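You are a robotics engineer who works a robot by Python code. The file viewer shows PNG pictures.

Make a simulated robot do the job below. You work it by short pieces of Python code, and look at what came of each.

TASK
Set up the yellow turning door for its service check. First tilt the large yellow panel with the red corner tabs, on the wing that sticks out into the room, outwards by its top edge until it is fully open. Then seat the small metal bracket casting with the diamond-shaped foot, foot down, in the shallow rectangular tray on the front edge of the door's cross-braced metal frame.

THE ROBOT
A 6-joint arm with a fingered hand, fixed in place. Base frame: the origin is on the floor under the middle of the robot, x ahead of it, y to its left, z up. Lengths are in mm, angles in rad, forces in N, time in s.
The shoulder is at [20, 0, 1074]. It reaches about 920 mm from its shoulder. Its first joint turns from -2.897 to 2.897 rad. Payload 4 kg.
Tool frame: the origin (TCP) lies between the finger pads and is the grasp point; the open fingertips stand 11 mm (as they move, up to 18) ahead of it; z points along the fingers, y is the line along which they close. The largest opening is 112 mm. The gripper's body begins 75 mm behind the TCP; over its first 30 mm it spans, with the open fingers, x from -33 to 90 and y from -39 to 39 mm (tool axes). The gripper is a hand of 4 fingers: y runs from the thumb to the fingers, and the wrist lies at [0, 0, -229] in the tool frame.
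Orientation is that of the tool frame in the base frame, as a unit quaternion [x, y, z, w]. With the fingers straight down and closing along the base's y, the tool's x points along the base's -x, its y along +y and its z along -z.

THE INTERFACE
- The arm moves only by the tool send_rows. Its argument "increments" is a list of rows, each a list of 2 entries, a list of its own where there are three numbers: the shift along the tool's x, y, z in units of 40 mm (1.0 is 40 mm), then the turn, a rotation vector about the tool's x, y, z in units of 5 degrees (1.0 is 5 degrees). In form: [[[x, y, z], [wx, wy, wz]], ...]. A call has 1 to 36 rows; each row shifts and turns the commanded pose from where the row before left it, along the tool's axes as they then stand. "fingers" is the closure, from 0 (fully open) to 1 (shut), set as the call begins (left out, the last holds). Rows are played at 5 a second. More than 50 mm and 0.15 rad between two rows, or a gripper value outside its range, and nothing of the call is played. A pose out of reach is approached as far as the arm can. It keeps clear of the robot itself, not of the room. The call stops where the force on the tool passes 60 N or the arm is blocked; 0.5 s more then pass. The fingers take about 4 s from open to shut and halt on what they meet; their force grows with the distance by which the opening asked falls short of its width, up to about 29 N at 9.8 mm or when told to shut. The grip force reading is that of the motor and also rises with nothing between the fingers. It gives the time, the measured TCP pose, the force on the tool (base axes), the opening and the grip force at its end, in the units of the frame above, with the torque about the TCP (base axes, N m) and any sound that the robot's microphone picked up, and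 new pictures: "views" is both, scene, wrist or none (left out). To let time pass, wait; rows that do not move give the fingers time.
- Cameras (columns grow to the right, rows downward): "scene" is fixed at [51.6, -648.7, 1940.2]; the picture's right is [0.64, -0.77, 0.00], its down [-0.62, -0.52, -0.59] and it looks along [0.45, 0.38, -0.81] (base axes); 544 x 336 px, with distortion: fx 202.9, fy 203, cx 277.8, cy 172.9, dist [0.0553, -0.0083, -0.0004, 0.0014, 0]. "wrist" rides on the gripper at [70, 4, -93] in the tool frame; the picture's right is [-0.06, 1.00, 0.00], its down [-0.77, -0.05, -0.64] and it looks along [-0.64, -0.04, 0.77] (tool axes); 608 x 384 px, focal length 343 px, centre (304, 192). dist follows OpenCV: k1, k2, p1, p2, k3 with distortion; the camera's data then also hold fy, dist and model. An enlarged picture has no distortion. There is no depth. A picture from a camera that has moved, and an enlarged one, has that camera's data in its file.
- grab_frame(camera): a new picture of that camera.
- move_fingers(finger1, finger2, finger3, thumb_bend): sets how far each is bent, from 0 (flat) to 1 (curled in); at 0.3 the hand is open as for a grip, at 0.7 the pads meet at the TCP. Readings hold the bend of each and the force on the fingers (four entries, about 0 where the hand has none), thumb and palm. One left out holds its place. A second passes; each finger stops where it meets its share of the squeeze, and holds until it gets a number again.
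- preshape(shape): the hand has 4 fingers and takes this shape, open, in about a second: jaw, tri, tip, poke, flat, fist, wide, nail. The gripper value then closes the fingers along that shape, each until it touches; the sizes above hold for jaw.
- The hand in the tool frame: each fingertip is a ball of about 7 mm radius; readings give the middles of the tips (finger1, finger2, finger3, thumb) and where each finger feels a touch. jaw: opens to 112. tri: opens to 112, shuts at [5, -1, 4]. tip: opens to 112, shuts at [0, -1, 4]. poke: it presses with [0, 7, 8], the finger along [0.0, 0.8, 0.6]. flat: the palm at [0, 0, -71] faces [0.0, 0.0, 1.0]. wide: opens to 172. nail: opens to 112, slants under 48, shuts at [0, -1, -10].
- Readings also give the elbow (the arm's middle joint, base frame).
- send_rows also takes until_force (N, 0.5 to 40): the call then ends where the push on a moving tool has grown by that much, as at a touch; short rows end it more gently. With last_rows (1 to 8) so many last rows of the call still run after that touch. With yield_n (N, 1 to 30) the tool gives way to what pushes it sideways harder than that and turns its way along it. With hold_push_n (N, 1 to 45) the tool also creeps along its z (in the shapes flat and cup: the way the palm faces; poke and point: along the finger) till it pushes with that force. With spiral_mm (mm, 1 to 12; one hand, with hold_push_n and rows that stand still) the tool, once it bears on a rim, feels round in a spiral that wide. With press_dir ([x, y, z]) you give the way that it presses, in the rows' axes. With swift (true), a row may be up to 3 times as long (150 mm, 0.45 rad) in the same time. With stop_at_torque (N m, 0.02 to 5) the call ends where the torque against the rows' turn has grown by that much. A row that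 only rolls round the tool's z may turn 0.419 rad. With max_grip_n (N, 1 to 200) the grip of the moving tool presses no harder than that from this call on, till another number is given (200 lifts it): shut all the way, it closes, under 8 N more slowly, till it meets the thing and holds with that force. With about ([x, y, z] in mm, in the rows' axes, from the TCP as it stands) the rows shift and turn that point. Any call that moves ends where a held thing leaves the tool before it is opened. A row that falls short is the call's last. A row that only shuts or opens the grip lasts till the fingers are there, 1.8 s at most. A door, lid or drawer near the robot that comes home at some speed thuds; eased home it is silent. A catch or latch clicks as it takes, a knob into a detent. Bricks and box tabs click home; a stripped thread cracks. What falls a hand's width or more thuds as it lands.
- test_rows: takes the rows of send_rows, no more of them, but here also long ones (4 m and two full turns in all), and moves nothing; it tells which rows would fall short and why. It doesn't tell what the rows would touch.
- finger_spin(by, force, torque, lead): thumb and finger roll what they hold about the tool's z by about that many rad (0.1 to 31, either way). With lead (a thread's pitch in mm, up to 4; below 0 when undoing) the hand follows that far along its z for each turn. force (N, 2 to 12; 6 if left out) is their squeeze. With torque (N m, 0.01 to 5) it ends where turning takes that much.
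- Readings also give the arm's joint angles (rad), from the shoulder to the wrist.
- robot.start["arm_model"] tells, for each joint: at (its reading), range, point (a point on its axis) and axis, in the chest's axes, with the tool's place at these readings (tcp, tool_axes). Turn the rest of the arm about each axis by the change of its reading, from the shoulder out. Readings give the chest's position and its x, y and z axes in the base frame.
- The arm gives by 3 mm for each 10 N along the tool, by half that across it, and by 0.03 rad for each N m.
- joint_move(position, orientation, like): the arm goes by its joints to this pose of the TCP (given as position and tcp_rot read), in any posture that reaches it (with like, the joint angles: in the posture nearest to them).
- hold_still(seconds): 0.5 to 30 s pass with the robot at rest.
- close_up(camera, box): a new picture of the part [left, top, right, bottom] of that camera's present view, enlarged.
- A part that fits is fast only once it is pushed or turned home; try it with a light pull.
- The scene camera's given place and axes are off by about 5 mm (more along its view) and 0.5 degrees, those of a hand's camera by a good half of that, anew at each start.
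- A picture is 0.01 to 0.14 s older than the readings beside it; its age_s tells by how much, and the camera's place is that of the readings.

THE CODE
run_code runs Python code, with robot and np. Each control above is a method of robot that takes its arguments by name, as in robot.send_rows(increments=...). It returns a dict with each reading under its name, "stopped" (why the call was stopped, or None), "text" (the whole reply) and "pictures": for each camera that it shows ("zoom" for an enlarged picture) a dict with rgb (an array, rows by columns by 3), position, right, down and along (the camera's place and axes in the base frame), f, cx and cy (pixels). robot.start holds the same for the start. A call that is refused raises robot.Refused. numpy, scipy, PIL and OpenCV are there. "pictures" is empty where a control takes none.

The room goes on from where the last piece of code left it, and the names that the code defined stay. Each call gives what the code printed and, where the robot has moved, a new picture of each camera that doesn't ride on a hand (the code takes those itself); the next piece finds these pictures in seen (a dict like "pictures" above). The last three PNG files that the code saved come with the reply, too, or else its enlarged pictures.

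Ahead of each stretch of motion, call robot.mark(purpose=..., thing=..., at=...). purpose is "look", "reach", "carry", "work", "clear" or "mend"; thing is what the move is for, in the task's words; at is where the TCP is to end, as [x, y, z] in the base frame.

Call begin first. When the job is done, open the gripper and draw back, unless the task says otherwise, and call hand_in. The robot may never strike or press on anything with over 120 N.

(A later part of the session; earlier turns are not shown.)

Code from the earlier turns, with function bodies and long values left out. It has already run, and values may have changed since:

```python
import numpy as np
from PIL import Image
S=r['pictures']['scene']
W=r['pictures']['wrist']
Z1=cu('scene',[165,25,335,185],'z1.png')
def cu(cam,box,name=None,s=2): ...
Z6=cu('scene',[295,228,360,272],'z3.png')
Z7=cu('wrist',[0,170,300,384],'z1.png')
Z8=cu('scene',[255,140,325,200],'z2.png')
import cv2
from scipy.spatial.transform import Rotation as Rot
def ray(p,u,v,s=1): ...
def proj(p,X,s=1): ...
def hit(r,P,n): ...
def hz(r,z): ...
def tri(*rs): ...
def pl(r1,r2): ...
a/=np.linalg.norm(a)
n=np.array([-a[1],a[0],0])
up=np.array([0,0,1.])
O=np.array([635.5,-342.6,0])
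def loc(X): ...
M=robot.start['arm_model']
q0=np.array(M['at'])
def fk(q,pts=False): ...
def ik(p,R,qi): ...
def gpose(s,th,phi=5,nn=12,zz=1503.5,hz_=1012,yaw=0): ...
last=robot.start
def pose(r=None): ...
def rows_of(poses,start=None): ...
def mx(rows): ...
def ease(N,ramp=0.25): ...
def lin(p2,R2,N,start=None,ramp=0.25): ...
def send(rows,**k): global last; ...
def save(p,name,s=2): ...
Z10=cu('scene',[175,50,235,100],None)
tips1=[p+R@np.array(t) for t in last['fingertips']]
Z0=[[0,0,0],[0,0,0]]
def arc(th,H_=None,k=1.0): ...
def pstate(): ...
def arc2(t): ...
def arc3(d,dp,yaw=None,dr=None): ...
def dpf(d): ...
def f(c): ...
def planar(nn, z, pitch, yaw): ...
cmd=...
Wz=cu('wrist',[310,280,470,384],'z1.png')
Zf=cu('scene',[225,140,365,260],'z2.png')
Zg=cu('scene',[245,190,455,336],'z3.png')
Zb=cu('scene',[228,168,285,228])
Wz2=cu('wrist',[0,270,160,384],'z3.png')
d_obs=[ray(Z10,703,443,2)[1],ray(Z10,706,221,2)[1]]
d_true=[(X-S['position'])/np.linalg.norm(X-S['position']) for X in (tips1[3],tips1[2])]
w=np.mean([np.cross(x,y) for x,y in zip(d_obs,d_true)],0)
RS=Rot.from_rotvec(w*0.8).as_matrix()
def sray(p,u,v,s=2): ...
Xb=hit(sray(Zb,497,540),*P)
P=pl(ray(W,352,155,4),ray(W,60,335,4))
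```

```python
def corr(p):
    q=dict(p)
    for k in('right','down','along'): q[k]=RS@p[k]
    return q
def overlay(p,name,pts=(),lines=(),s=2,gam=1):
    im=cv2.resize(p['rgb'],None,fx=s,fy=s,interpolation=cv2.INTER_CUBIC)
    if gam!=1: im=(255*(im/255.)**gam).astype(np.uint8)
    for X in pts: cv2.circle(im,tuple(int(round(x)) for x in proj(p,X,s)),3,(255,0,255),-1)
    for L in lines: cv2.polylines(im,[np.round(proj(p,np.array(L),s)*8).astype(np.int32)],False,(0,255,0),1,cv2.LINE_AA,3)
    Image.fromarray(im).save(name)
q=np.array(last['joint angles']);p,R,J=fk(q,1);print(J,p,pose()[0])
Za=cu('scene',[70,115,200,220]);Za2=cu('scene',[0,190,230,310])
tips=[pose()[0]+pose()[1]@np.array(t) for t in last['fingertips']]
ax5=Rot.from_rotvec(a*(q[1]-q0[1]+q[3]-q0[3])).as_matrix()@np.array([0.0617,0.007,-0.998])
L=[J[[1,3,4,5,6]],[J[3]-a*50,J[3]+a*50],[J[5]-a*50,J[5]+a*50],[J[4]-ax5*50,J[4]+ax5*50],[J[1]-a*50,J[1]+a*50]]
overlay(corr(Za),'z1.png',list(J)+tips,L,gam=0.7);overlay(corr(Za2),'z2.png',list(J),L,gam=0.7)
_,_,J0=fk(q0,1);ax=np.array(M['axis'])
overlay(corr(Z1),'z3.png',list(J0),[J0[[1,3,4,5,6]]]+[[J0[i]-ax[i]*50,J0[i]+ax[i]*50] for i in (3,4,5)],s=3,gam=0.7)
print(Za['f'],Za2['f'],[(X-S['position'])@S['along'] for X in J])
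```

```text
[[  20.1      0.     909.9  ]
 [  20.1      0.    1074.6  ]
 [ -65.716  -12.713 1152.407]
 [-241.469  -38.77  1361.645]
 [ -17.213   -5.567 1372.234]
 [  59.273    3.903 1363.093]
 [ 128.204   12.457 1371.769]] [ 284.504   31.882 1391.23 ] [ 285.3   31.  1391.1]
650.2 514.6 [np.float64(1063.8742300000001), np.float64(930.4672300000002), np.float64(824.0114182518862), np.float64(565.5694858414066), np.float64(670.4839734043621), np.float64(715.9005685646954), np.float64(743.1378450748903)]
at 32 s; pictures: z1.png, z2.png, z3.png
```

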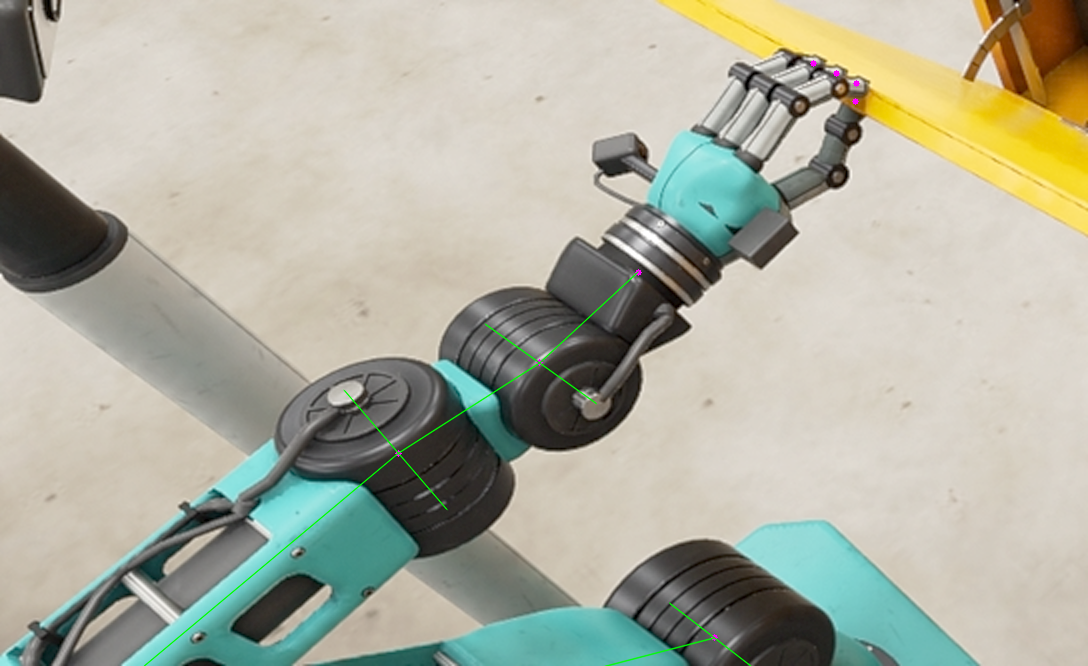

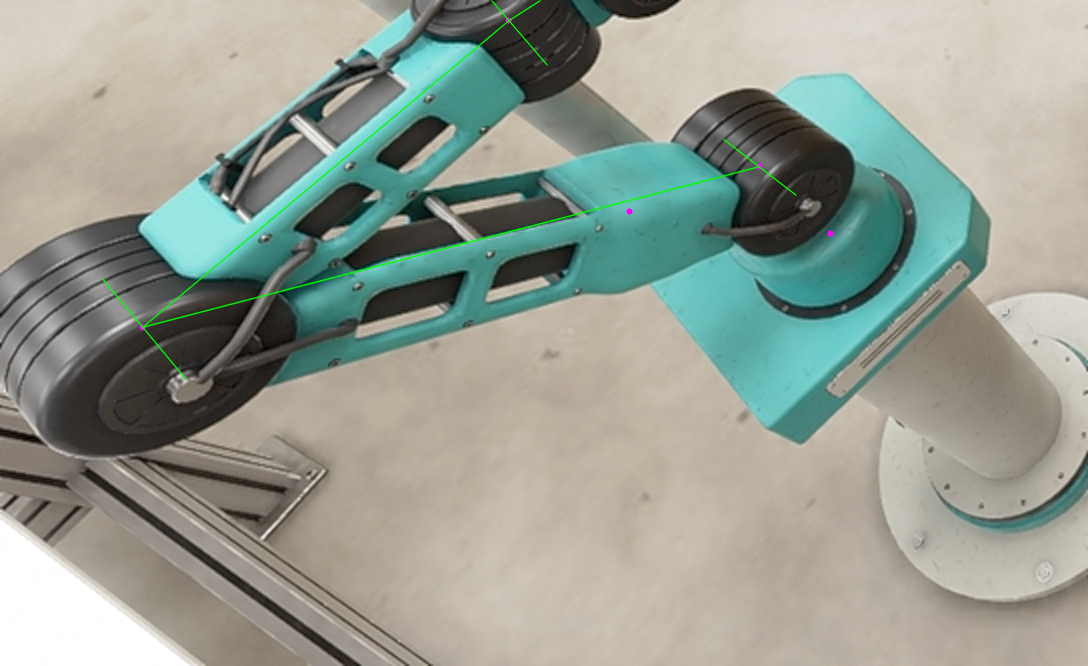

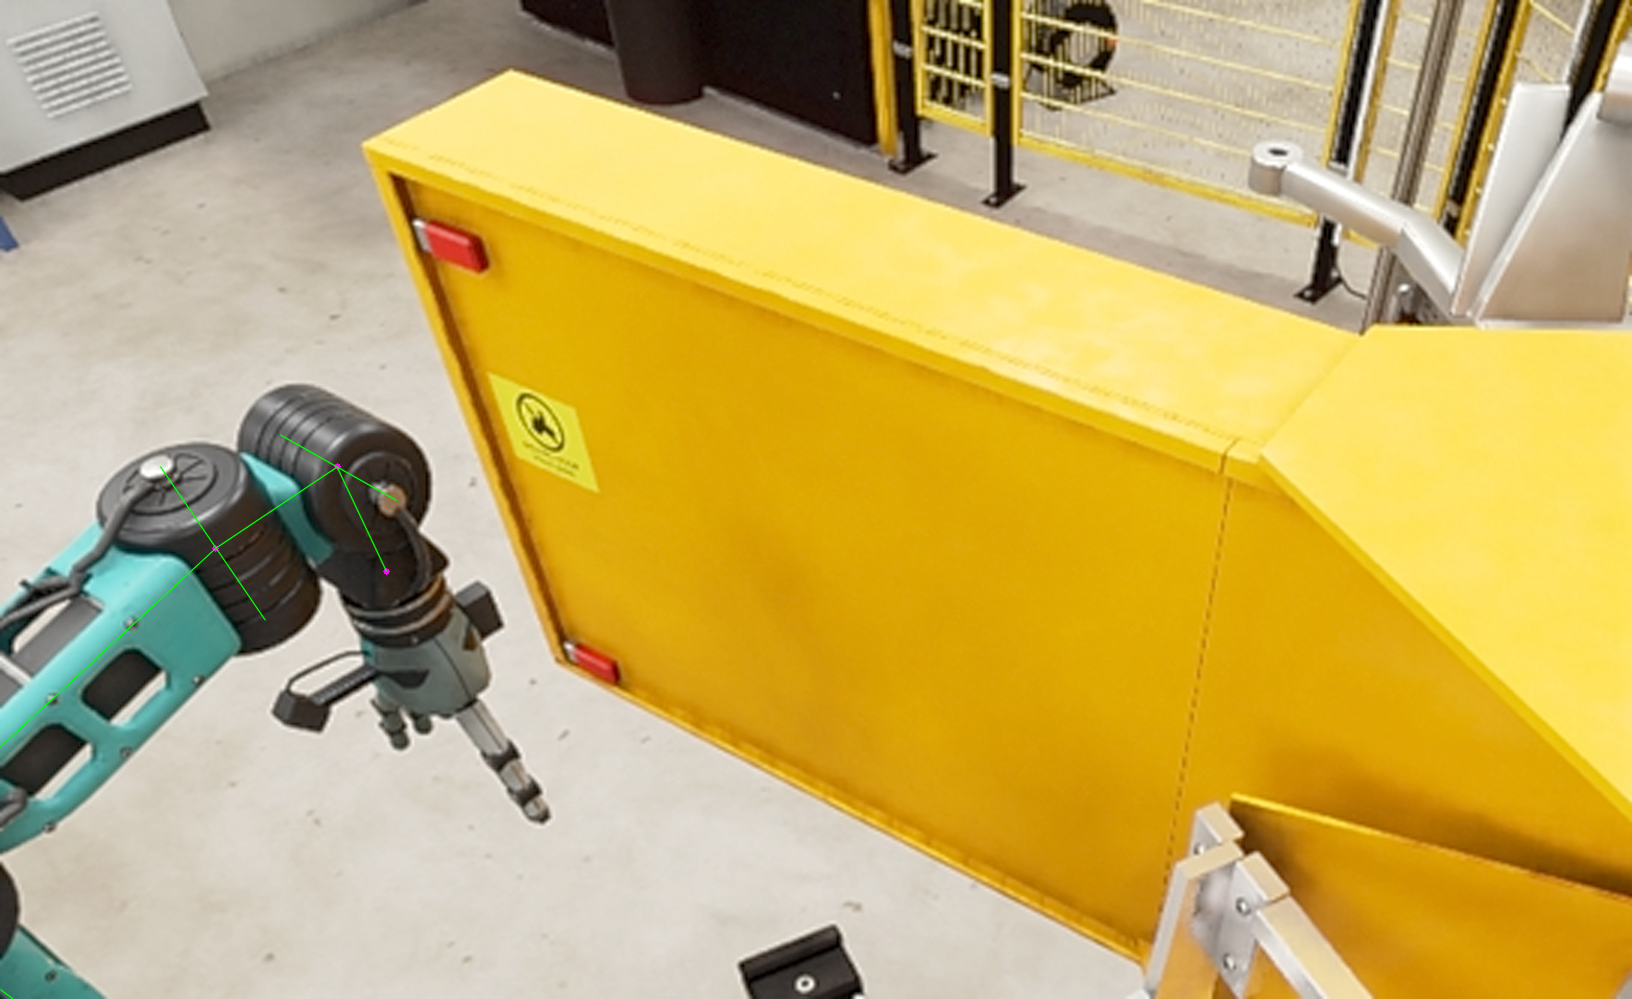

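```python
Zc=cu('scene',[295,228,360,272]);Zt=cu('scene',[255,238,320,315]);Zt2=cu('scene',[258,238,298,266])
overlay(Zc,'z1.png',s=3,gam=0.7);overlay(Zt,'z2.png',s=2,gam=3);overlay(Zt2,'z3.png',s=2,gam=3)
zb=1030
h1=hz(sray(Z6,251,170),zb);h2=hz(sray(Z6,824,437),zb);e=(h2-h1)/np.linalg.norm(h2-h1);b=np.cross(up,e);hm=(h1+h2)/2
print(h1,h2,np.linalg.norm(h2-h1),e,b)
def cl(X): return np.array([(X-hm)@e,(X-hm)@b,X[2]])
for uv in ((206,105),(462,147),(800,318),(888,435),(860,553),(730,568),(372,412),(153,235)): print('foot',uv,cl(hz(sray(Z6,*uv),zb-8)))
for off in (-15,-20,-25): print('boss',[cl(hit(sray(Z6,*uv),hm+b*off,b)) for uv in ((648,314),(567,297),(730,335))])
for uv in ((310,246),(565,280),(722,442),(718,365)): print('web',cl(hit(sray(Z6,*uv),hm-b*6,b)))
for z in (1380,1420,1460): print('sign',hz(sray(Zg,637,20),z),hz(sray(Zg,752,153),z))
```

```text
[ 365.597 -555.684 1030.   ] [ 407.024 -721.444 1030.   ] 170.85791493361654 [ 0.242 -0.97   0.   ] [ 0.97   0.242 -0.   ]
foot (206, 105) [-104.743   15.28  1022.   ]
foot (462, 147) [ -31.594   36.768 1022.   ]
foot (800, 318) [  71.997   32.032 1022.   ]
foot (888, 435) [ 102.87    11.298 1022.   ]
foot (860, 553) [ 103.765  -22.838 1022.   ]
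foot (730, 568) [  72.612  -42.308 1022.   ]
foot (372, 412) [ -29.96   -46.485 1022.   ]
foot (153, 235) [-104.458  -27.54  1022.   ]
boss [array([  23.533,  -15.   , 1099.973]), array([   4.226,  -15.   , 1085.959]), array([  42.929,  -15.   , 1111.141])]
boss [array([  22.014,  -20.   , 1113.43 ]), array([   3.016,  -20.   , 1099.64 ]), array([  41.099,  -20.   , 1124.42 ])]
boss [array([  20.495,  -25.   , 1126.888]), array([   1.806,  -25.   , 1113.322]), array([  39.269,  -25.   , 1137.698])]
web [ -61.906   -6.    1009.169]
web [   3.507   -6.    1072.692]
web [  63.465   -6.    1007.444]
web [  48.869   -6.    1062.805]
sign [ 481.843 -652.37  1380.   ] [ 439.25  -748.993 1380.   ]
sign [ 451.122 -652.108 1420.   ] [ 411.57  -741.831 1420.   ]
sign [ 420.402 -651.846 1460.   ] [ 383.891 -734.67  1460.   ]
at 32 s; pictures: z1.png, z2.png, z3.png
```

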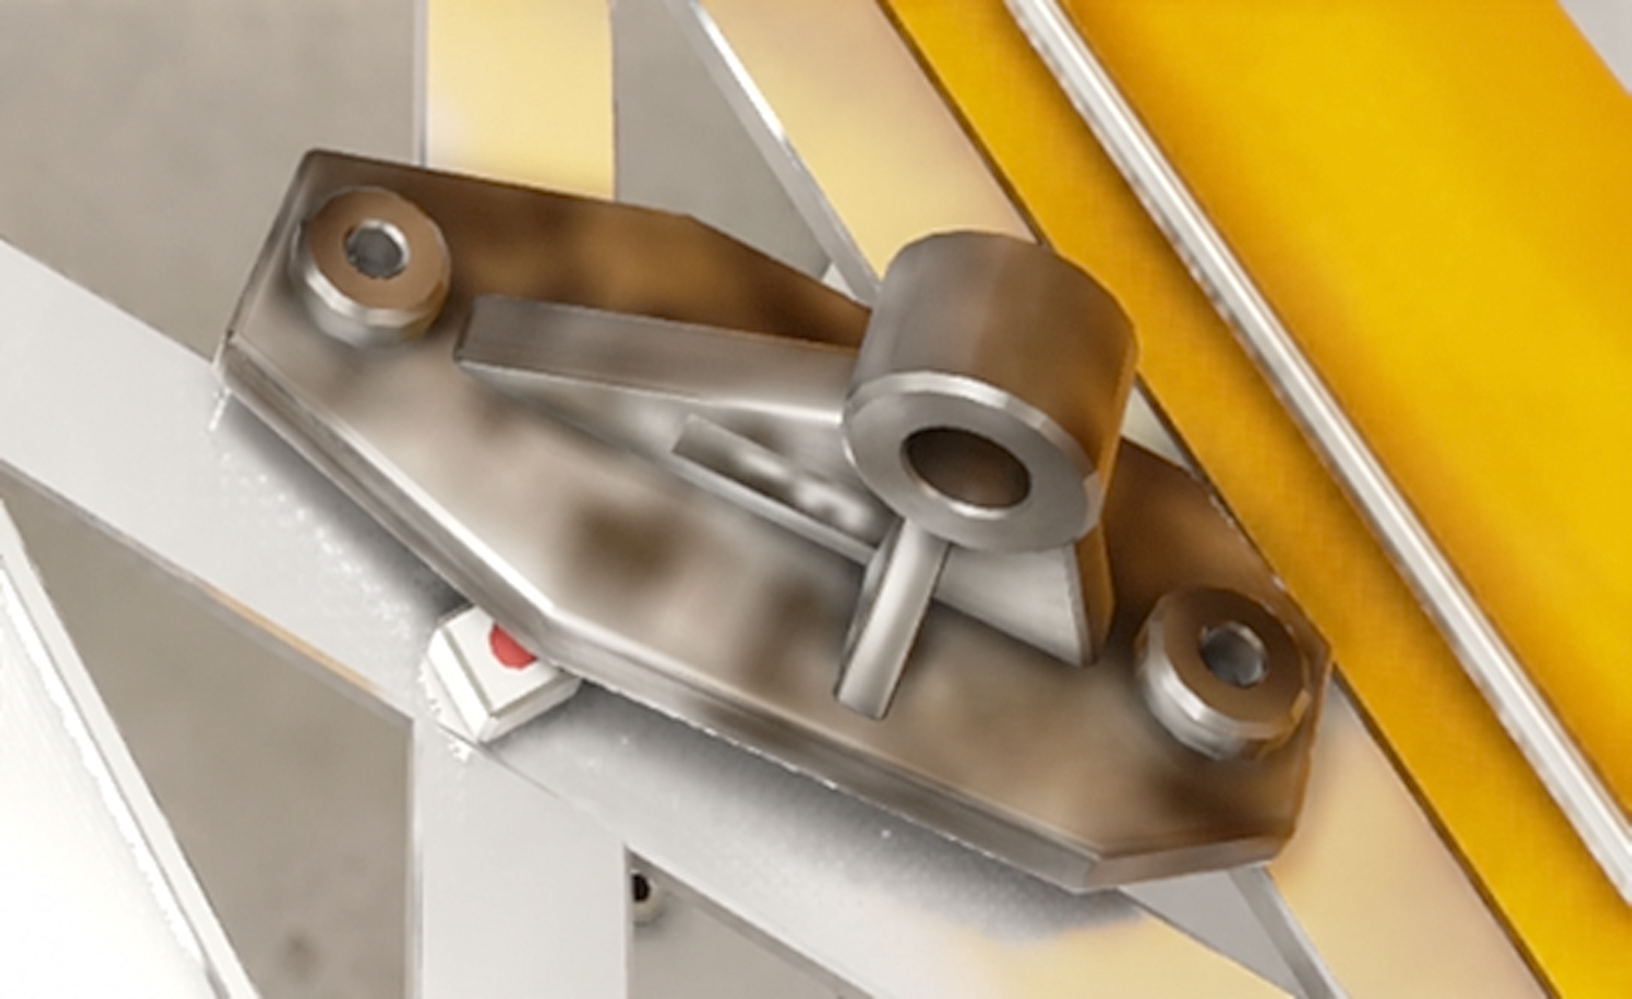

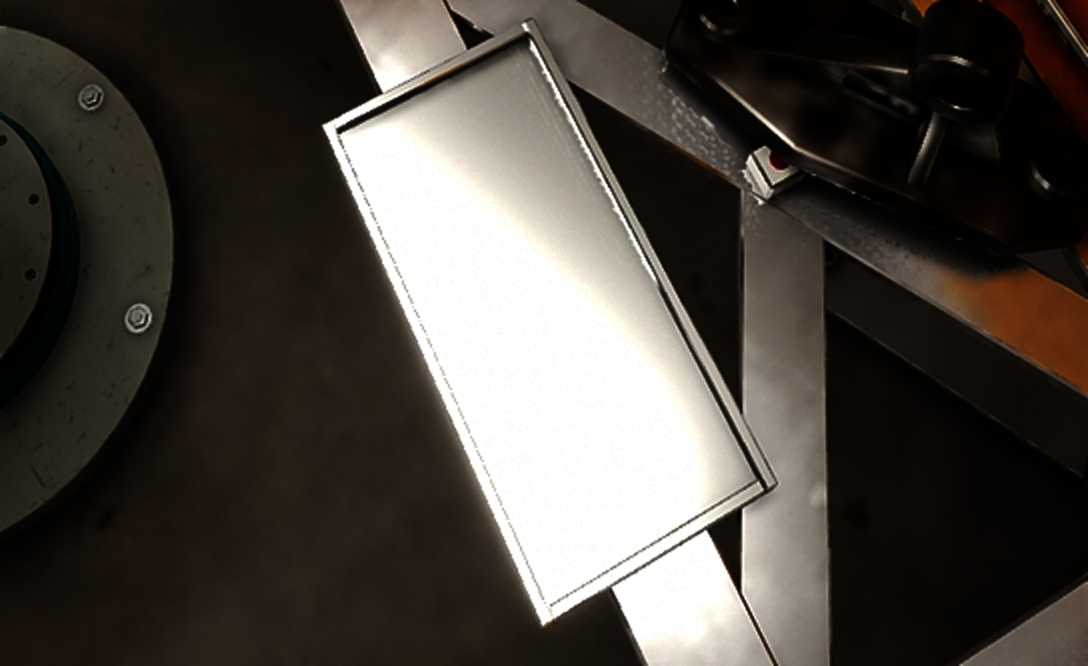

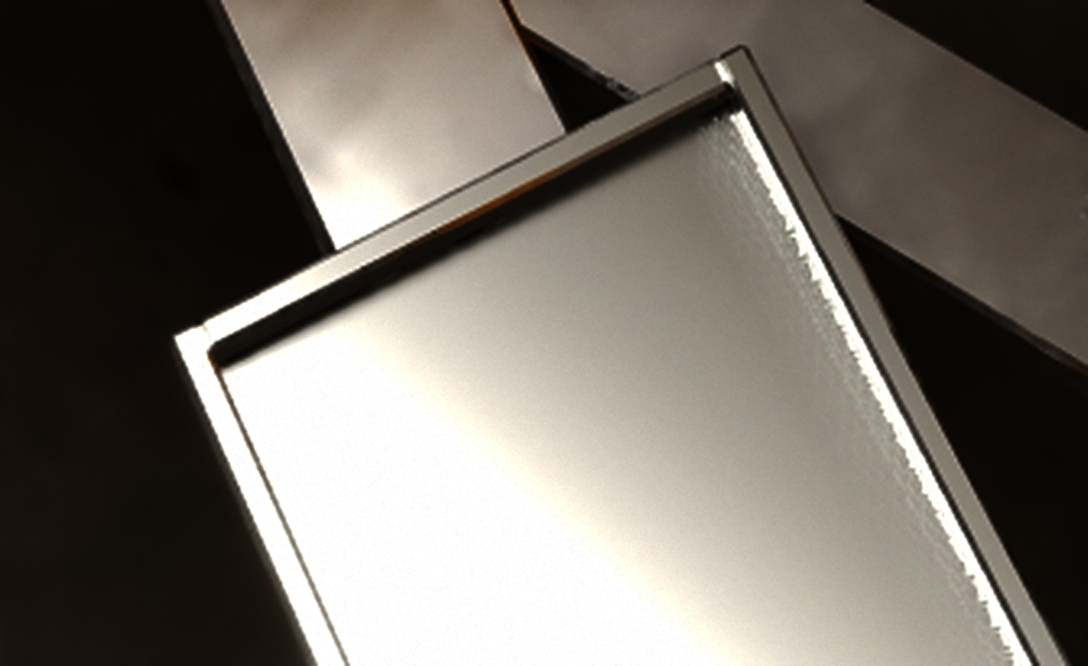

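```python
fe=np.array([-0.393,-0.9195,0]);fe/=np.linalg.norm(fe);fb=np.cross(up,fe);F0=np.array([278.,-333,0]);RF=np.c_[fe,fb,up]
def fl(X): return (X-F0)@RF
print([fl(hz(sray(Zb,*uv),z)).round() for uv,z in (((343,125),1236),((515,58),1236),((468,385),1228),((638,305),1228))],fl(Xb))
print([fl(hz(sray(Zf,*uv),z)).round() for uv,z in (((685,178),1310),((612,132),1320),((583,240),1170),((467,310),1130))],fl(hz(sray(Zg,810,415),1310)),fl(hz(sray(Zg,637,20),1420)),fl(hz(sray(Zg,752,153),1420)),fl(np.array([619,-365,0.])),fl(hz(sray(Zg,690,510),1008)))
th=np.radians(38.6);er=n*np.sin(th)+up*np.cos(th);et=n*np.cos(th)-up*np.sin(th)
OB={'panel':(O-n*7+up*1028,np.c_[a,er,et],[0,-15,2],[695,484,7]),
'rim':(O-n*7+up*1028,np.c_[a,er,et],[0,471,2],[695,484,22]),
'wing':(O,np.c_[a,n,up],[-50,-140,1000],[700,0,1520]),
'hub':(F0,RF,[-110,320,1000],[1200,600,1525]),
'block':(F0,RF,[-135,-28,985],[-35,70,1240]),
'bar':(F0,RF,[0,262,1275],[490,300,1325]),
'side1':(F0,RF,[-5,0,1000],[25,300,1060]),'side1b':(F0,RF,[-5,60,1000],[25,300,1170]),'side1c':(F0,RF,[-5,225,1000],[25,300,1325]),
'side2':(F0,RF,[465,0,1000],[495,300,1170]),'side2c':(F0,RF,[465,225,1000],[495,300,1325]),
'sign':(F0,RF,[215,255,1370],[335,330,1510]),
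'frame':(F0,RF,[0,-40,960],[490,320,1010]),
'pole':(np.zeros(3),np.eye(3),[-60,170,900],[40,900,1700])}
def cyl(c,ax,r,h,N=16):
    ax=ax/np.linalg.norm(ax);u=np.cross(ax,[0.3,0.5,0.81]);u/=np.linalg.norm(u);v=np.cross(ax,u);t=np.linspace(0,2*np.pi,N,endpoint=False)
    return np.concatenate([c+ax*k+r*(np.outer(np.cos(t),u)+np.outer(np.sin(t),v)) for k in np.linspace(-h,h,5)]+[[c+ax*(h+10),c-ax*(h+10)]])
def bar(p1,p2,side,w,h):
    d=(p2-p1)/np.linalg.norm(p2-p1);v=np.cross(d,side)
    return np.array([p1+(p2-p1)*t+side*w*i+v*h*j for t in np.linspace(0,1,22) for i,j in((1,1),(1,0),(1,-1),(0,1),(0,-1),(-1,1),(-1,0),(-1,-1),(.5,1),(.5,-1),(-.5,1),(-.5,-1))])
def boxp(lo,hi): return np.array([[x,y,z] for x in np.linspace(lo[0],hi[0],3) for y in np.linspace(lo[1],hi[1],3) for z in np.linspace(lo[2],hi[2],3)])
def body(q,op=60):
    p,R,J=fk(q,1); s=np.array([np.sin(q[0]),np.cos(q[0]),0]); d=(J[4]-J[3]);d/=np.linalg.norm(d)
    a5=Rot.from_rotvec(s*(q[1]-q0[1]+q[3]-q0[3])).as_matrix()@np.array([0.0618*s[1],-0.0618*s[0],-0.998]); a6=Rot.from_rotvec(a5*q[4]).as_matrix()@s
    hand=np.concatenate([cyl(np.array([0,0,-140.]),up,38,60)[:-2],boxp([55,-18,-115],[90,22,-78]),boxp([-55,-20,-135],[-30,20,-95])])
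    fing=np.concatenate([boxp([-27,op/2,-15],[27,op/2+22,11]),boxp([-27,op/4+20,-75],[27,op/4+48,-15]),boxp([-9,-op/2-22,-15],[9,-op/2,11]),boxp([-10,-op/4-48,-75],[10,-op/4-20,-15])])
    return {'upper':bar(J[1],J[3],s,48,45),'elbow':cyl(J[3],s,58,52),'fore':bar(J[3],J[4],s,40,35),'j5':cyl(J[4],a5,43,43),'j6':cyl(J[5],a6,38,42),'hand':p+hand@R.T,'fing':p+fing@R.T}
def clear(q,op=60,top=3,skip=()):
    out=[]
    for bn,Pn in body(q,op).items():
        for on,(o,R,lo,hi) in OB.items():
            if (bn,on) in skip: continue
            L=(Pn-o)@R; d=np.maximum(np.array(lo)-L,L-np.array(hi)); dist=np.linalg.norm(np.maximum(d,0),axis=1)+np.minimum(d.max(1),0)
            out.append((int(round(dist.min())),bn,on))
    return sorted(out)[:top]
print(clear(np.array(last['joint angles'])))
def grasp(P,e_,beta,tau,yaw=0):
    b_=np.cross(up,e_);t=np.radians(tau);be=np.radians(beta);u_=np.cos(t)*up+np.sin(t)*b_;bb=np.cos(t)*b_-np.sin(t)*up
    z=np.cos(be)*e_-np.sin(be)*u_;y=-bb;R=np.c_[np.cross(y,z),y,z]
    return P,R@Rot.from_rotvec([np.radians(yaw),0,0]).as_matrix()
for tau,yaw in ((15,0),(15,8),(15,15),(15,22),(0,0),(-10,0)):
  for beta in (30,40,50):
    qq,er_=ik(*grasp(np.array([398,-658,1085.]),e,beta,tau,yaw),[1,0.8,0,1,0,0.6,1.5]);print(tau,yaw,beta,qq.round(2),round(er_),clear(qq))
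```

```text
[array([-126.,  -17., 1236.]), array([-126.,   53., 1236.]), array([  -7.,  -15., 1228.]), array([  -9.,   52., 1228.])] [-55.544 -10.579 994.93 ]
[array([  36.,  268., 1310.]), array([ -15.,  239., 1320.]), array([ -25.,  237., 1170.]), array([ -30.,  134., 1130.])] [ 448.989  270.123 1310.   ] [ 225.391  284.606 1420.   ] [ 323.439  283.499 1420.   ] [-104.593  326.137    0.   ] [ 489.179  295.41  1008.   ]
[(15, 'fing', 'panel'), (17, 'fing', 'rim'), (70, 'hand', 'rim')]
15 0 30 [0.84 0.83 0.   1.27 0.55 0.06 1.58] 0 [(-17, 'fore', 'block'), (0, 'j5', 'side1b'), (1, 'j6', 'side1b')]
15 0 40 [0.84 0.87 0.   1.06 0.57 0.37 1.48] 0 [(-7, 'fore', 'block'), (8, 'elbow', 'block'), (13, 'j5', 'panel')]
15 0 50 [0.84 1.   0.   0.69 0.7  0.74 1.29] 0 [(-27, 'elbow', 'block'), (-22, 'fore', 'block'), (-14, 'upper', 'block')]
15 8 30 [0.91 0.78 0.   1.34 0.35 0.03 1.56] 0 [(1, 'fore', 'block'), (15, 'j5', 'side1b'), (22, 'j6', 'side1b')]
15 8 40 [0.91 0.81 0.   1.16 0.36 0.34 1.53] 0 [(11, 'fore', 'block'), (32, 'elbow', 'block'), (35, 'fing', 'hub')]
15 8 50 [0.91 0.9  0.   0.88 0.41 0.69 1.46] 0 [(0, 'elbow', 'block'), (7, 'fore', 'block'), (12, 'upper', 'block')]
15 15 30 [0.98 0.75 0.   1.37 0.16 0.02 1.52] 0 [(19, 'fore', 'block'), (32, 'j5', 'side1b'), (38, 'fing', 'hub')]
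15 15 40 [0.98 0.78 0.   1.2  0.18 0.33 1.54] 0 [(27, 'fore', 'block'), (37, 'fing', 'hub'), (48, 'elbow', 'block')]
15 15 50 [0.98 0.86 0.   0.95 0.2  0.66 1.55] 0 [(21, 'elbow', 'block'), (21, 'fore', 'block'), (34, 'upper', 'block')]
15 22 30 [ 1.06  0.74  0.    1.38 -0.02  0.03  1.49] 0 [(39, 'fore', 'block'), (41, 'fing', 'hub'), (48, 'fing', 'frame')]
15 22 40 [ 1.05  0.78  0.    1.21 -0.01  0.32  1.56] 0 [(40, 'fing', 'hub'), (43, 'fore', 'block'), (48, 'fing', 'frame')]
15 22 50 [ 1.05  0.85  0.    0.98 -0.01  0.64  1.62] 0 [(34, 'elbow', 'block'), (38, 'fing', 'hub'), (39, 'fore', 'block')]
0 0 30 [0.91 0.78 0.   1.35 0.36 0.   1.79] 0 [(-1, 'fore', 'block'), (11, 'j5', 'side1b'), (18, 'j6', 'side1b')]
0 0 40 [0.93 0.8  0.   1.19 0.32 0.31 1.74] 0 [(14, 'fore', 'block'), (32, 'fing', 'hub'), (38, 'elbow', 'block')]
0 0 50 [0.95 0.87 0.   0.95 0.3  0.64 1.68] 0 [(15, 'elbow', 'block'), (16, 'fore', 'block'), (28, 'upper', 'block')]
-10 0 30 [ 0.96  0.76  0.    1.4   0.24 -0.05  1.92] 0 [(8, 'fore', 'block'), (19, 'j5', 'side1b'), (29, 'j6', 'side1b')]
-10 0 40 [0.99 0.77 0.   1.25 0.15 0.24 1.88] 0 [(27, 'fore', 'block'), (33, 'fing', 'hub'), (39, 'fing', 'frame')]
-10 0 50 [1.02 0.82 0.   1.05 0.08 0.55 1.87] 0 [(32, 'fing', 'hub'), (33, 'fore', 'block'), (38, 'elbow', 'block')]
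at 32 s; pictures: none, as the robot has not moved
```

```python
X,r_=tri(ray(Wz2,705,683,2),sray(Zb,515,58));print(X,r_,fl(X))
P=pl(ray(Wz2,540,707,2),ray(Wz2,705,683,2));X=hit(sray(Zb,517,58),*P);print(X,fl(X))
P=pl(ray(Z7,88,72,2),ray(Z7,5,148,2));X=hit(sray(Zb,517,58),*P);print(X,fl(X))
X,r_=tri(ray(Wz2,335,745,2),ray(W,172,675,4));print(X,r_,fl(X))
for z in (1220,1250,1280): print([fl(hz(sray(Zb,*uv),z)).round() for uv in ((343,125),(515,58),(468,385),(638,305))])
for z in (1130,1160,1190): print(fl(hz(sray(Zb,487,440),z)))
print(fl(hz(ray(W,352,155,4),995)),fl(hz(ray(W,360,398,4),995)))
```

```text
[ 392.977 -214.697 1192.171] [3.6, 3.6] [-153.971   59.231 1192.171]
[ 392.535 -219.503 1202.665] [-149.378   60.712 1202.665]
[ 387.096 -226.35  1214.431] [-140.944   58.402 1214.431]
[ 384.116 -214.533 1142.158] [3.5, 3.5] [-150.639   51.018 1142.158]
[array([-138.,  -15., 1220.]), array([-137.,   57., 1220.]), array([ -12.,  -15., 1220.]), array([ -14.,   53., 1220.])]
[array([-116.,  -18., 1250.]), array([-116.,   51., 1250.]), array([   5.,  -17., 1250.]), array([   3.,   48., 1250.])]
[array([ -95.,  -21., 1280.]), array([ -94.,   45., 1280.]), array([  21.,  -20., 1280.]), array([  19.,   42., 1280.])]
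[ -34.367   -8.332 1130.   ]
[ -19.051  -11.138 1160.   ]
[  -3.735  -13.944 1190.   ]
[-120.371  -10.146  995.   ] [-119.288   63.593  995.   ]
at 32 s; pictures: none, as the robot has not moved
```

```python
from scipy.interpolate import PchipInterpolator,CubicSpline
OB['block']=(F0,RF,[-155,-22,985],[-22,65,1208])
OB['side1']=(F0,RF,[-20,0,1000],[5,300,1060]);OB['side1b']=(F0,RF,[-30,60,1000],[5,300,1200]);OB['side1c']=(F0,RF,[-45,225,1000],[35,300,1325])
def jpath(Q,N,ramp=0.15,W_=np.array([500,550,0,400,200,260,130])):
    Q=np.array(Q,float);u=np.r_[0,np.cumsum(np.linalg.norm(np.diff(Q,axis=0)*W_,axis=1))];sp=CubicSpline(u/u[-1],Q,bc_type='natural')
    return sp(ease(N,ramp))
qa=np.array(last['joint angles'])
ctrue=(cmd[0]-cmd[1][:,2]*3,cmd[1])
Q=[ik(*ctrue,qa)[0]]+[ik(*planar(*w_,-0.006),qa)[0] for w_ in((338,1396,-3),(345,1465,-3))]
pv,Rv=grasp(np.array([335,-575,1185.]),e,48,0,6); qv,er_=ik(pv,Rv,[1,0.5,0,1.4,0,0.6,1.5]);print(qv,er_)
Q+=[[0.1,-0.42,0,1.85,0,0.08,0.25],[0.55,-0.13,0,1.55,0,0.2,0.85],[1.03,0.1,0,1.55,0.12,0.42,1.45],qv]
qs_=jpath(Q,44,0.12)
for qq in qs_[::2]: print(qq.round(2),fk(qq)[0].round(),clear(qq,75,2))
poses=[fk(qq) for qq in qs_];rows=rows_of(poses,start=ctrue);print(mx(rows))
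print(robot.test_rows(increments=rows[:36])['text'])
```

```text
[1.021 0.454 0.    1.417 0.116 0.534 1.737] 1.3988807271652748e-13
[-0.11 -0.86  0.    2.52 -0.01 -0.18  0.  ] [ 279.   30. 1389.] [(23, 'fing', 'panel'), (23, 'fing', 'rim')]
[-0.11 -0.88  0.    2.5  -0.01 -0.09  0.  ] [ 273.   29. 1387.] [(22, 'fing', 'panel'), (22, 'fing', 'rim')]
[-0.11 -0.92  0.    2.44 -0.    0.07  0.  ] [ 259.   27. 1387.] [(29, 'fing', 'panel'), (29, 'fing', 'rim')]
[-0.11 -0.94  0.    2.32 -0.    0.26  0.  ] [ 245.   26. 1413.] [(29, 'fing', 'rim'), (44, 'fing', 'panel')]
[-0.11 -0.9   0.    2.16 -0.    0.36  0.  ] [ 243.   26. 1460.] [(27, 'fing', 'rim'), (38, 'fing', 'panel')]
[-0.09 -0.82  0.    2.04 -0.    0.37  0.02] [ 260.   23. 1498.] [(40, 'fing', 'panel'), (40, 'fing', 'rim')]
[-0.06 -0.72  0.    1.97  0.    0.31  0.06] [ 297.   16. 1521.] [(51, 'fing', 'panel'), (51, 'fing', 'rim')]
[-0.01 -0.6   0.    1.92  0.    0.22  0.11] [ 344.    2. 1533.] [(59, 'fing', 'panel'), (59, 'fing', 'rim')]
[ 0.06 -0.48  0.    1.88  0.    0.12  0.19] [ 391.  -21. 1536.] [(64, 'fing', 'panel'), (64, 'fing', 'rim')]
[ 0.13 -0.38  0.    1.83 -0.    0.06  0.29] [ 429.  -53. 1539.] [(87, 'fing', 'panel'), (87, 'fing', 'rim')]
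[ 0.21 -0.3   0.    1.75 -0.01  0.05  0.41] [ 455.  -92. 1545.] [(91, 'hand', 'panel'), (91, 'hand', 'rim')]
[ 0.31 -0.23  0.    1.67 -0.01  0.08  0.54] [ 468. -139. 1549.] [(87, 'elbow', 'pole'), (94, 'hand', 'panel')]
[ 0.42 -0.18  0.    1.6  -0.01  0.13  0.69] [ 469. -195. 1549.] [(86, 'elbow', 'pole'), (93, 'hand', 'panel')]
[ 0.54 -0.13  0.    1.55 -0.    0.2   0.84] [ 454. -260. 1537.] [(84, 'hand', 'panel'), (84, 'hand', 'rim')]
[ 0.68 -0.09  0.    1.54  0.02  0.26  0.99] [ 423. -332. 1511.] [(62, 'hand', 'panel'), (62, 'hand', 'rim')]
[ 0.81 -0.05  0.    1.54  0.06  0.31  1.15] [ 378. -402. 1472.] [(43, 'hand', 'panel'), (43, 'hand', 'rim')]
[0.93 0.01 0.   1.55 0.09 0.36 1.29] [ 330. -461. 1425.] [(18, 'fing', 'panel'), (18, 'fing', 'rim')]
[1.02 0.08 0.   1.55 0.12 0.41 1.42] [ 293. -506. 1373.] [(30, 'fing', 'rim'), (37, 'fing', 'panel')]
[1.05 0.18 0.   1.53 0.13 0.45 1.54] [ 283. -538. 1318.] [(61, 'hand', 'rim'), (67, 'j6', 'rim')]
[1.05 0.3  0.   1.48 0.13 0.49 1.63] [ 299. -560. 1260.] [(43, 'j6', 'rim'), (53, 'hand', 'rim')]
[1.03 0.4  0.   1.44 0.12 0.52 1.7 ] [ 321. -571. 1213.] [(33, 'j6', 'rim'), (46, 'j6', 'panel')]
[1.02 0.45 0.   1.42 0.12 0.53 1.73] [ 333. -575. 1188.] [(28, 'j6', 'rim'), (35, 'j5', 'rim')]
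(np.float64(46.372260315367875), np.float64(0.13628798855800403))
would fall short: row 15 (row 15: the arm can't take that pose from this posture; short by 17.0 mm and 0.017 rad; another posture of the arm reaches the last pose)
fingertips at the last pose, as now bent (base frame): [[285.0, -538.0, 1360.0], [280.0, -531.0, 1343.0], [274.0, -523.0, 1327.0], [303.0, -519.0, 1341.0]]
at 32 s; pictures: scene
```

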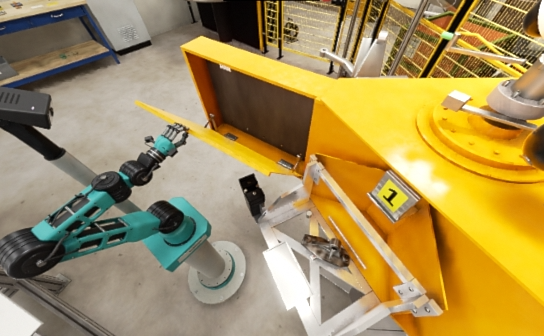

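```python
import re,ast
def test_tips(rows):
    t=robot.test_rows(increments=rows)['text']; m=re.search(r'base frame\): (\[\[.*\]\])',t); return np.array(ast.literal_eval(m.group(1))) if m else t
def get_cmd():
    Ls=[np.zeros(3)]+[s*1900*np.eye(3)[i] for i in range(3) for s in(1,-1)]
    T=[test_tips([[list(map(float,L/40)),[0,0,0]]]) for L in Ls]
    Mx=np.c_[tuple((T[1+2*i]-T[2+2*i]).mean(0)/3800 for i in range(3))]
    U,sv,Vt=np.linalg.svd(Mx)
    Ts=[test_tips([[[0,0,0],list(map(float,36*np.eye(3)[i]*0.99999))]]) for i in range(3)]
    return (np.mean(T,axis=(0,1))+sum(t.mean(0) for t in Ts))/4,U@Vt,sv
c=get_cmd();print(c,ctrue); print(ik(c[0],c[1],qa))
```

```text
Traceback (most recent call last):
  File "code35", line 12, in <module>
    c=get_cmd();print(c,ctrue); print(ik(c[0],c[1],qa))
  File "code35", line 7, in get_cmd
    T=[test_tips([[list(map(float,L/40)),[0,0,0]]]) for L in Ls]
       ~~~~~~~~~^^^^^^^^^^^^^^^^^^^^^^^^^^^^^^^^^^^
  File "code35", line 4, in test_tips
    t=robot.test_rows(increments=rows)['text']; m=re.search(r'base frame\): (\[\[.*\]\])',t); return np.array(ast.literal_eval(m.group(1))) if m else t
      ~~~~~~~~~~~~~~~^^^^^^^^^^^^^^^^^
Refused: 47.5 is not a number from -37.5 to 37.5
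at 32 s; pictures: scene
```

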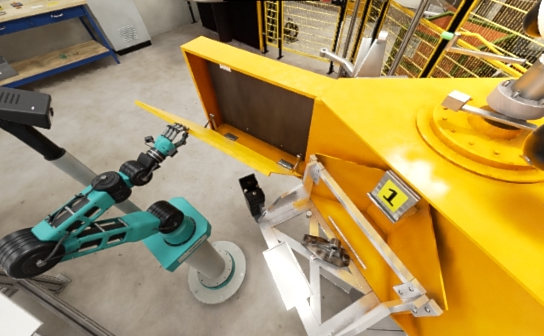

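```python
def get_cmd():
    Ls=[s*1400*np.eye(3)[i] for i in range(3) for s in(1,-1)]
    T=[test_tips([[list(map(float,L/40)),[0,0,0]]]) for L in Ls]
    Mx=np.c_[tuple((T[2*i]-T[1+2*i]).mean(0)/2800 for i in range(3))]
    U,sv,Vt=np.linalg.svd(Mx);R=U@Vt
    assert abs(sv-1).max()<0.01,sv
    return np.mean(T,axis=(0,1))-R@np.mean(last['fingertips'],0),R
c=get_cmd();print(c,ctrue); print(ik(c[0],c[1],qa))
```

```text
(array([ 280.159,   30.032, 1387.502]), array([[-0.117, -0.101,  0.988],
       [ 0.993, -0.013,  0.116],
       [ 0.001,  0.995,  0.102]])) (array([ 280.262,   29.84 , 1389.697]), array([[-0.113, -0.1  ,  0.989],
       [ 0.994, -0.013,  0.112],
       [ 0.002,  0.995,  0.101]]))
(array([-0.131, -0.857,  0.   ,  2.528,  0.014, -0.202,  0.003]), np.float64(7.269907462943468e-13))
at 32 s; pictures: scene
```

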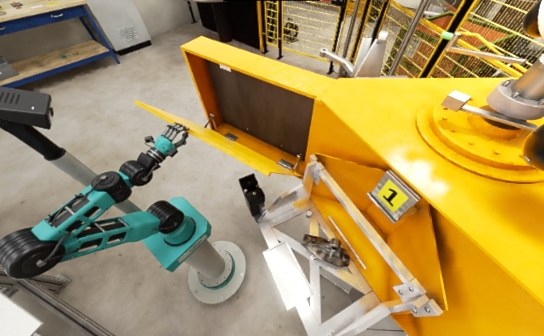

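```python
Q=[ik(*c,qa)[0]]+[ik(*planar(*w_,-0.006),qa)[0] for w_ in((338,1396,-3),(345,1465,-3))]
for k in (1,2): Q[k][0]=-0.115;Q[k][4]=0;Q[k][6]=0
pv,Rv=grasp(np.array([322,-580,1180.]),e,46,0,9); qv,er_=ik(pv,Rv,[1,0.5,0,1.4,0,0.6,1.5]);print(qv,er_)
Q+=[[0.1,-0.42,0,1.85,0,0.08,0.25],[0.58,-0.15,0,1.58,0,0.18,0.85],[1.1,0.06,0,1.6,0.04,0.4,1.45],qv]
qs_=jpath(Q,48,0.12); qs_[6:24,4]=0
for qq in qs_[24::2]: print(qq.round(2),fk(qq)[0].round(),clear(qq,75,2))
poses=[fk(qq) for qq in qs_];rows=rows_of(poses,start=c);print(mx(rows))
print(robot.test_rows(increments=rows[:36])['text'])
print(robot.test_rows(increments=rows_of(poses[:24]+poses[25::2],start=c))['text'])
```

```text
[1.085 0.434 0.    1.489 0.013 0.438 1.738] 3.4553824326351355e-13
[ 0.33 -0.24  0.    1.68 -0.01  0.07  0.55] [ 463. -150. 1548.] [(85, 'elbow', 'pole'), (91, 'hand', 'panel')]
[ 0.44 -0.19  0.    1.62 -0.01  0.11  0.69] [ 460. -205. 1547.] [(82, 'elbow', 'pole'), (89, 'hand', 'panel')]
[ 0.56 -0.16  0.    1.58 -0.    0.17  0.83] [ 443. -264. 1537.] [(82, 'hand', 'panel'), (82, 'hand', 'rim')]
[ 0.69 -0.12  0.    1.57  0.01  0.23  0.97] [ 412. -327. 1516.] [(64, 'hand', 'panel'), (64, 'hand', 'rim')]
[ 0.83 -0.09  0.    1.57  0.02  0.28  1.11] [ 370. -388. 1484.] [(55, 'hand', 'panel'), (55, 'hand', 'rim')]
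[ 0.95 -0.05  0.    1.59  0.03  0.33  1.24] [ 325. -440. 1445.] [(24, 'fing', 'panel'), (24, 'fing', 'rim')]
[1.05 0.   0.   1.6  0.04 0.38 1.36] [ 285. -483. 1400.] [(26, 'fing', 'rim'), (33, 'fing', 'panel')]
[1.11 0.08 0.   1.6  0.04 0.41 1.47] [ 264. -516. 1352.] [(56, 'fing', 'rim'), (65, 'fing', 'panel')]
[1.13 0.18 0.   1.57 0.04 0.42 1.57] [ 267. -544. 1301.] [(82, 'hand', 'rim'), (83, 'j6', 'rim')]
[1.12 0.3  0.   1.54 0.03 0.43 1.65] [ 288. -565. 1246.] [(62, 'j6', 'rim'), (75, 'hand', 'rim')]
[1.1  0.38 0.   1.51 0.02 0.44 1.71] [ 309. -576. 1205.] [(57, 'j6', 'rim'), (69, 'j6', 'panel')]
[1.09 0.43 0.   1.49 0.01 0.44 1.73] [ 321. -580. 1183.] [(54, 'j6', 'rim'), (63, 'j5', 'rim')]
(np.float64(40.58225289874126), np.float64(0.11860224802534014))
every row is in reach
fingertips at the last pose, as now bent (base frame): [[305.0, -474.0, 1442.0], [298.0, -472.0, 1424.0], [290.0, -469.0, 1407.0], [318.0, -457.0, 1418.0]]
every row is in reach
fingertips at the last pose, as now bent (base frame): [[317.0, -599.0, 1190.0], [314.0, -586.0, 1176.0], [311.0, -573.0, 1163.0], [338.0, -577.0, 1179.0]]
at 32 s; pictures: scene
```

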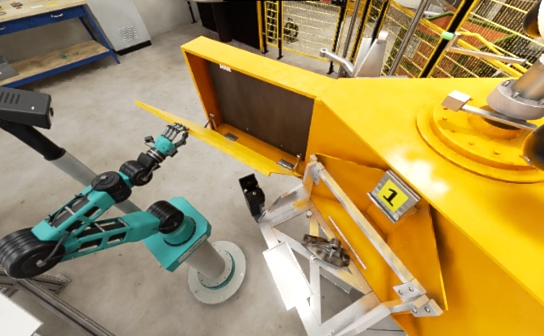

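```python
Q=Q[:4]+[[0.58,-0.16,0,1.59,0,0.16,0.85],[0.98,-0.06,0,1.54,0.02,0.29,1.28],[1.14,0.13,0,1.57,0.03,0.4,1.55],qv]
qs_=jpath(Q,47,0.12); qs_[6:24,4]=0
print([clear(qq,75,1)[0][0] for qq in qs_])
poses=[fk(qq) for qq in qs_];rows=rows_of(poses,start=c);print(mx(rows))
t=robot.test_rows(increments=rows[:36])['text'];print(t)
assert t.startswith('every')
robot.mark(purpose='clear',thing='large yellow panel',at=poses[10][0].tolist())
send([Z0]*4+rows[:11],fingers=0.33,views='wrist')
W6=last['pictures']['wrist'];save(W6,'w.png',1)
Z15=cu('scene',[292,149,308,163],'z2.png',1)
print(robot.test_rows(increments=rows[11:])['text'])
```

```text
[21, 21, 21, 22, 26, 34, 32, 26, 27, 29, 38, 43, 52, 54, 61, 63, 63, 67, 75, 86, 86, 84, 83, 82, 81, 81, 81, 81, 81, 81, 81, 83, 84, 73, 57, 46, 45, 57, 80, 90, 82, 68, 61, 60, 56, 54, 54]
(np.float64(45.85690112975296), np.float64(0.12480951654274322))
every row is in reach
fingertips at the last pose, as now bent (base frame): [[292.0, -488.0, 1468.0], [286.0, -486.0, 1450.0], [280.0, -484.0, 1432.0], [308.0, -473.0, 1445.0]]
clock: 38.8
position: [253.0, 25.4, 1489.6]
tcp_rot: [0.484, 0.534, 0.519, 0.46]
wrist_force: [0.0, 1.0, 0.3]
moment: [0.02, 0.03, 0.01]
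width: 71.3
grip_force: 0.0
shape: jaw
bend: [0.44, 0.44, 0.44, 0.45]
finger forces: [0.0, 0.1, 0.0, 0.1, 0.1, 0.1]
fingertips: [[18.7, 44.3, 3.9], [-0.5, 44.3, 4.0], [-19.3, 43.6, 3.5], [0.1, -45.3, 3.0]]
joint angles: [-0.103, -0.841, 0.0, 2.068, -0.005, 0.382, 0.012]
elbow: [-241.7, -26.0, 1360.5]
joints allow a turn about the tool's z of: [2.967, -2.967]
chest position: [-0.1, -0.3, 1074.0]
chest axes: [[1.0, 0.0, 0.0], [0.0, 1.0, 0.0], [0.0, 0.0, 1.0]]
every row is in reach
fingertips at the last pose, as now bent (base frame): [[286.0, -611.0, 1186.0], [282.0, -598.0, 1172.0], [279.0, -585.0, 1159.0], [365.0, -567.0, 1183.0]]
at 39 s; pictures: scene, w.png, z2.png
```

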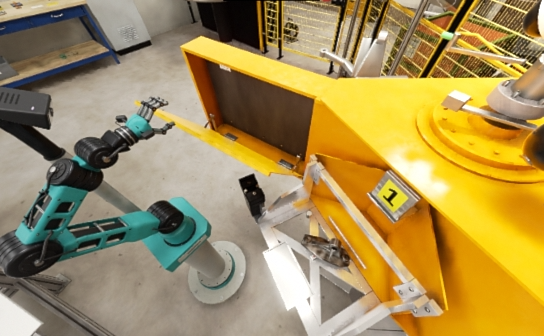

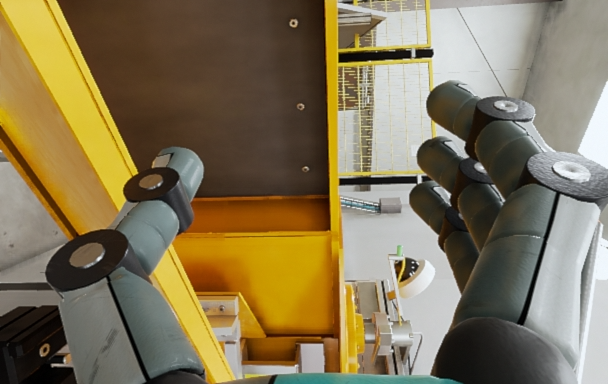

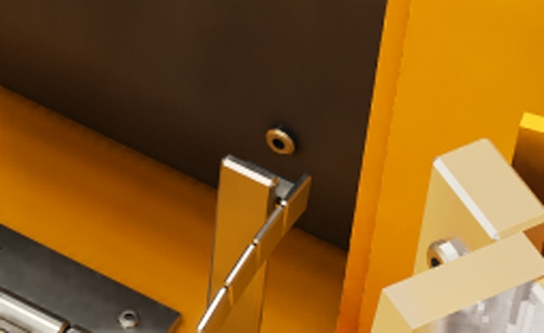

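```python
X,r_=tri(ray(W6,44,350),sray(Zb,458,160));print(X,r_,fl(X))
X2,r_=tri(ray(W6,68,360),sray(Zb,421,248));print(X2,r_,fl(X2))
assert X[2]<1215
robot.mark(purpose='reach',thing='small metal bracket casting',at=pv.tolist())
send(rows[11:],views='wrist')
W7=last['pictures']['wrist'];save(W7,'w.png',2); L7=last
Zs=cu('scene',[170,140,400,320],'z2.png',2)
```

```text
[ 345.059 -231.534 1194.139] [0.4, 0.4] [-119.657   21.785 1194.139]
[ 323.689 -248.642 1207.805] [20.2, 20.2] [ -95.526    8.858 1207.805]
clock: 46.2
position: [321.8, -579.8, 1180.5]
tcp_rot: [0.747, -0.544, 0.341, 0.175]
wrist_force: [0.4, -0.9, -0.8]
moment: [-0.01, 0.02, 0.05]
width: 71.3
grip_force: 0.1
shape: jaw
bend: [0.44, 0.44, 0.44, 0.45]
finger forces: [0.0, 0.1, 0.0, 0.1, 0.0, 0.1]
fingertips: [[18.7, 44.3, 3.9], [-0.5, 44.3, 4.0], [-19.3, 43.6, 3.5], [0.1, -45.3, 3.0]]
joint angles: [1.086, 0.431, 0.0, 1.492, 0.014, 0.433, 1.733]
elbow: [112.3, -172.3, 1411.8]
joints allow a turn about the tool's z of: [1.222, -4.712]
chest position: [-0.1, -0.3, 1074.0]
chest axes: [[1.0, 0.0, 0.0], [0.0, 1.0, 0.0], [0.0, 0.0, 1.0]]
at 46 s; pictures: scene, w.png, z2.png
```

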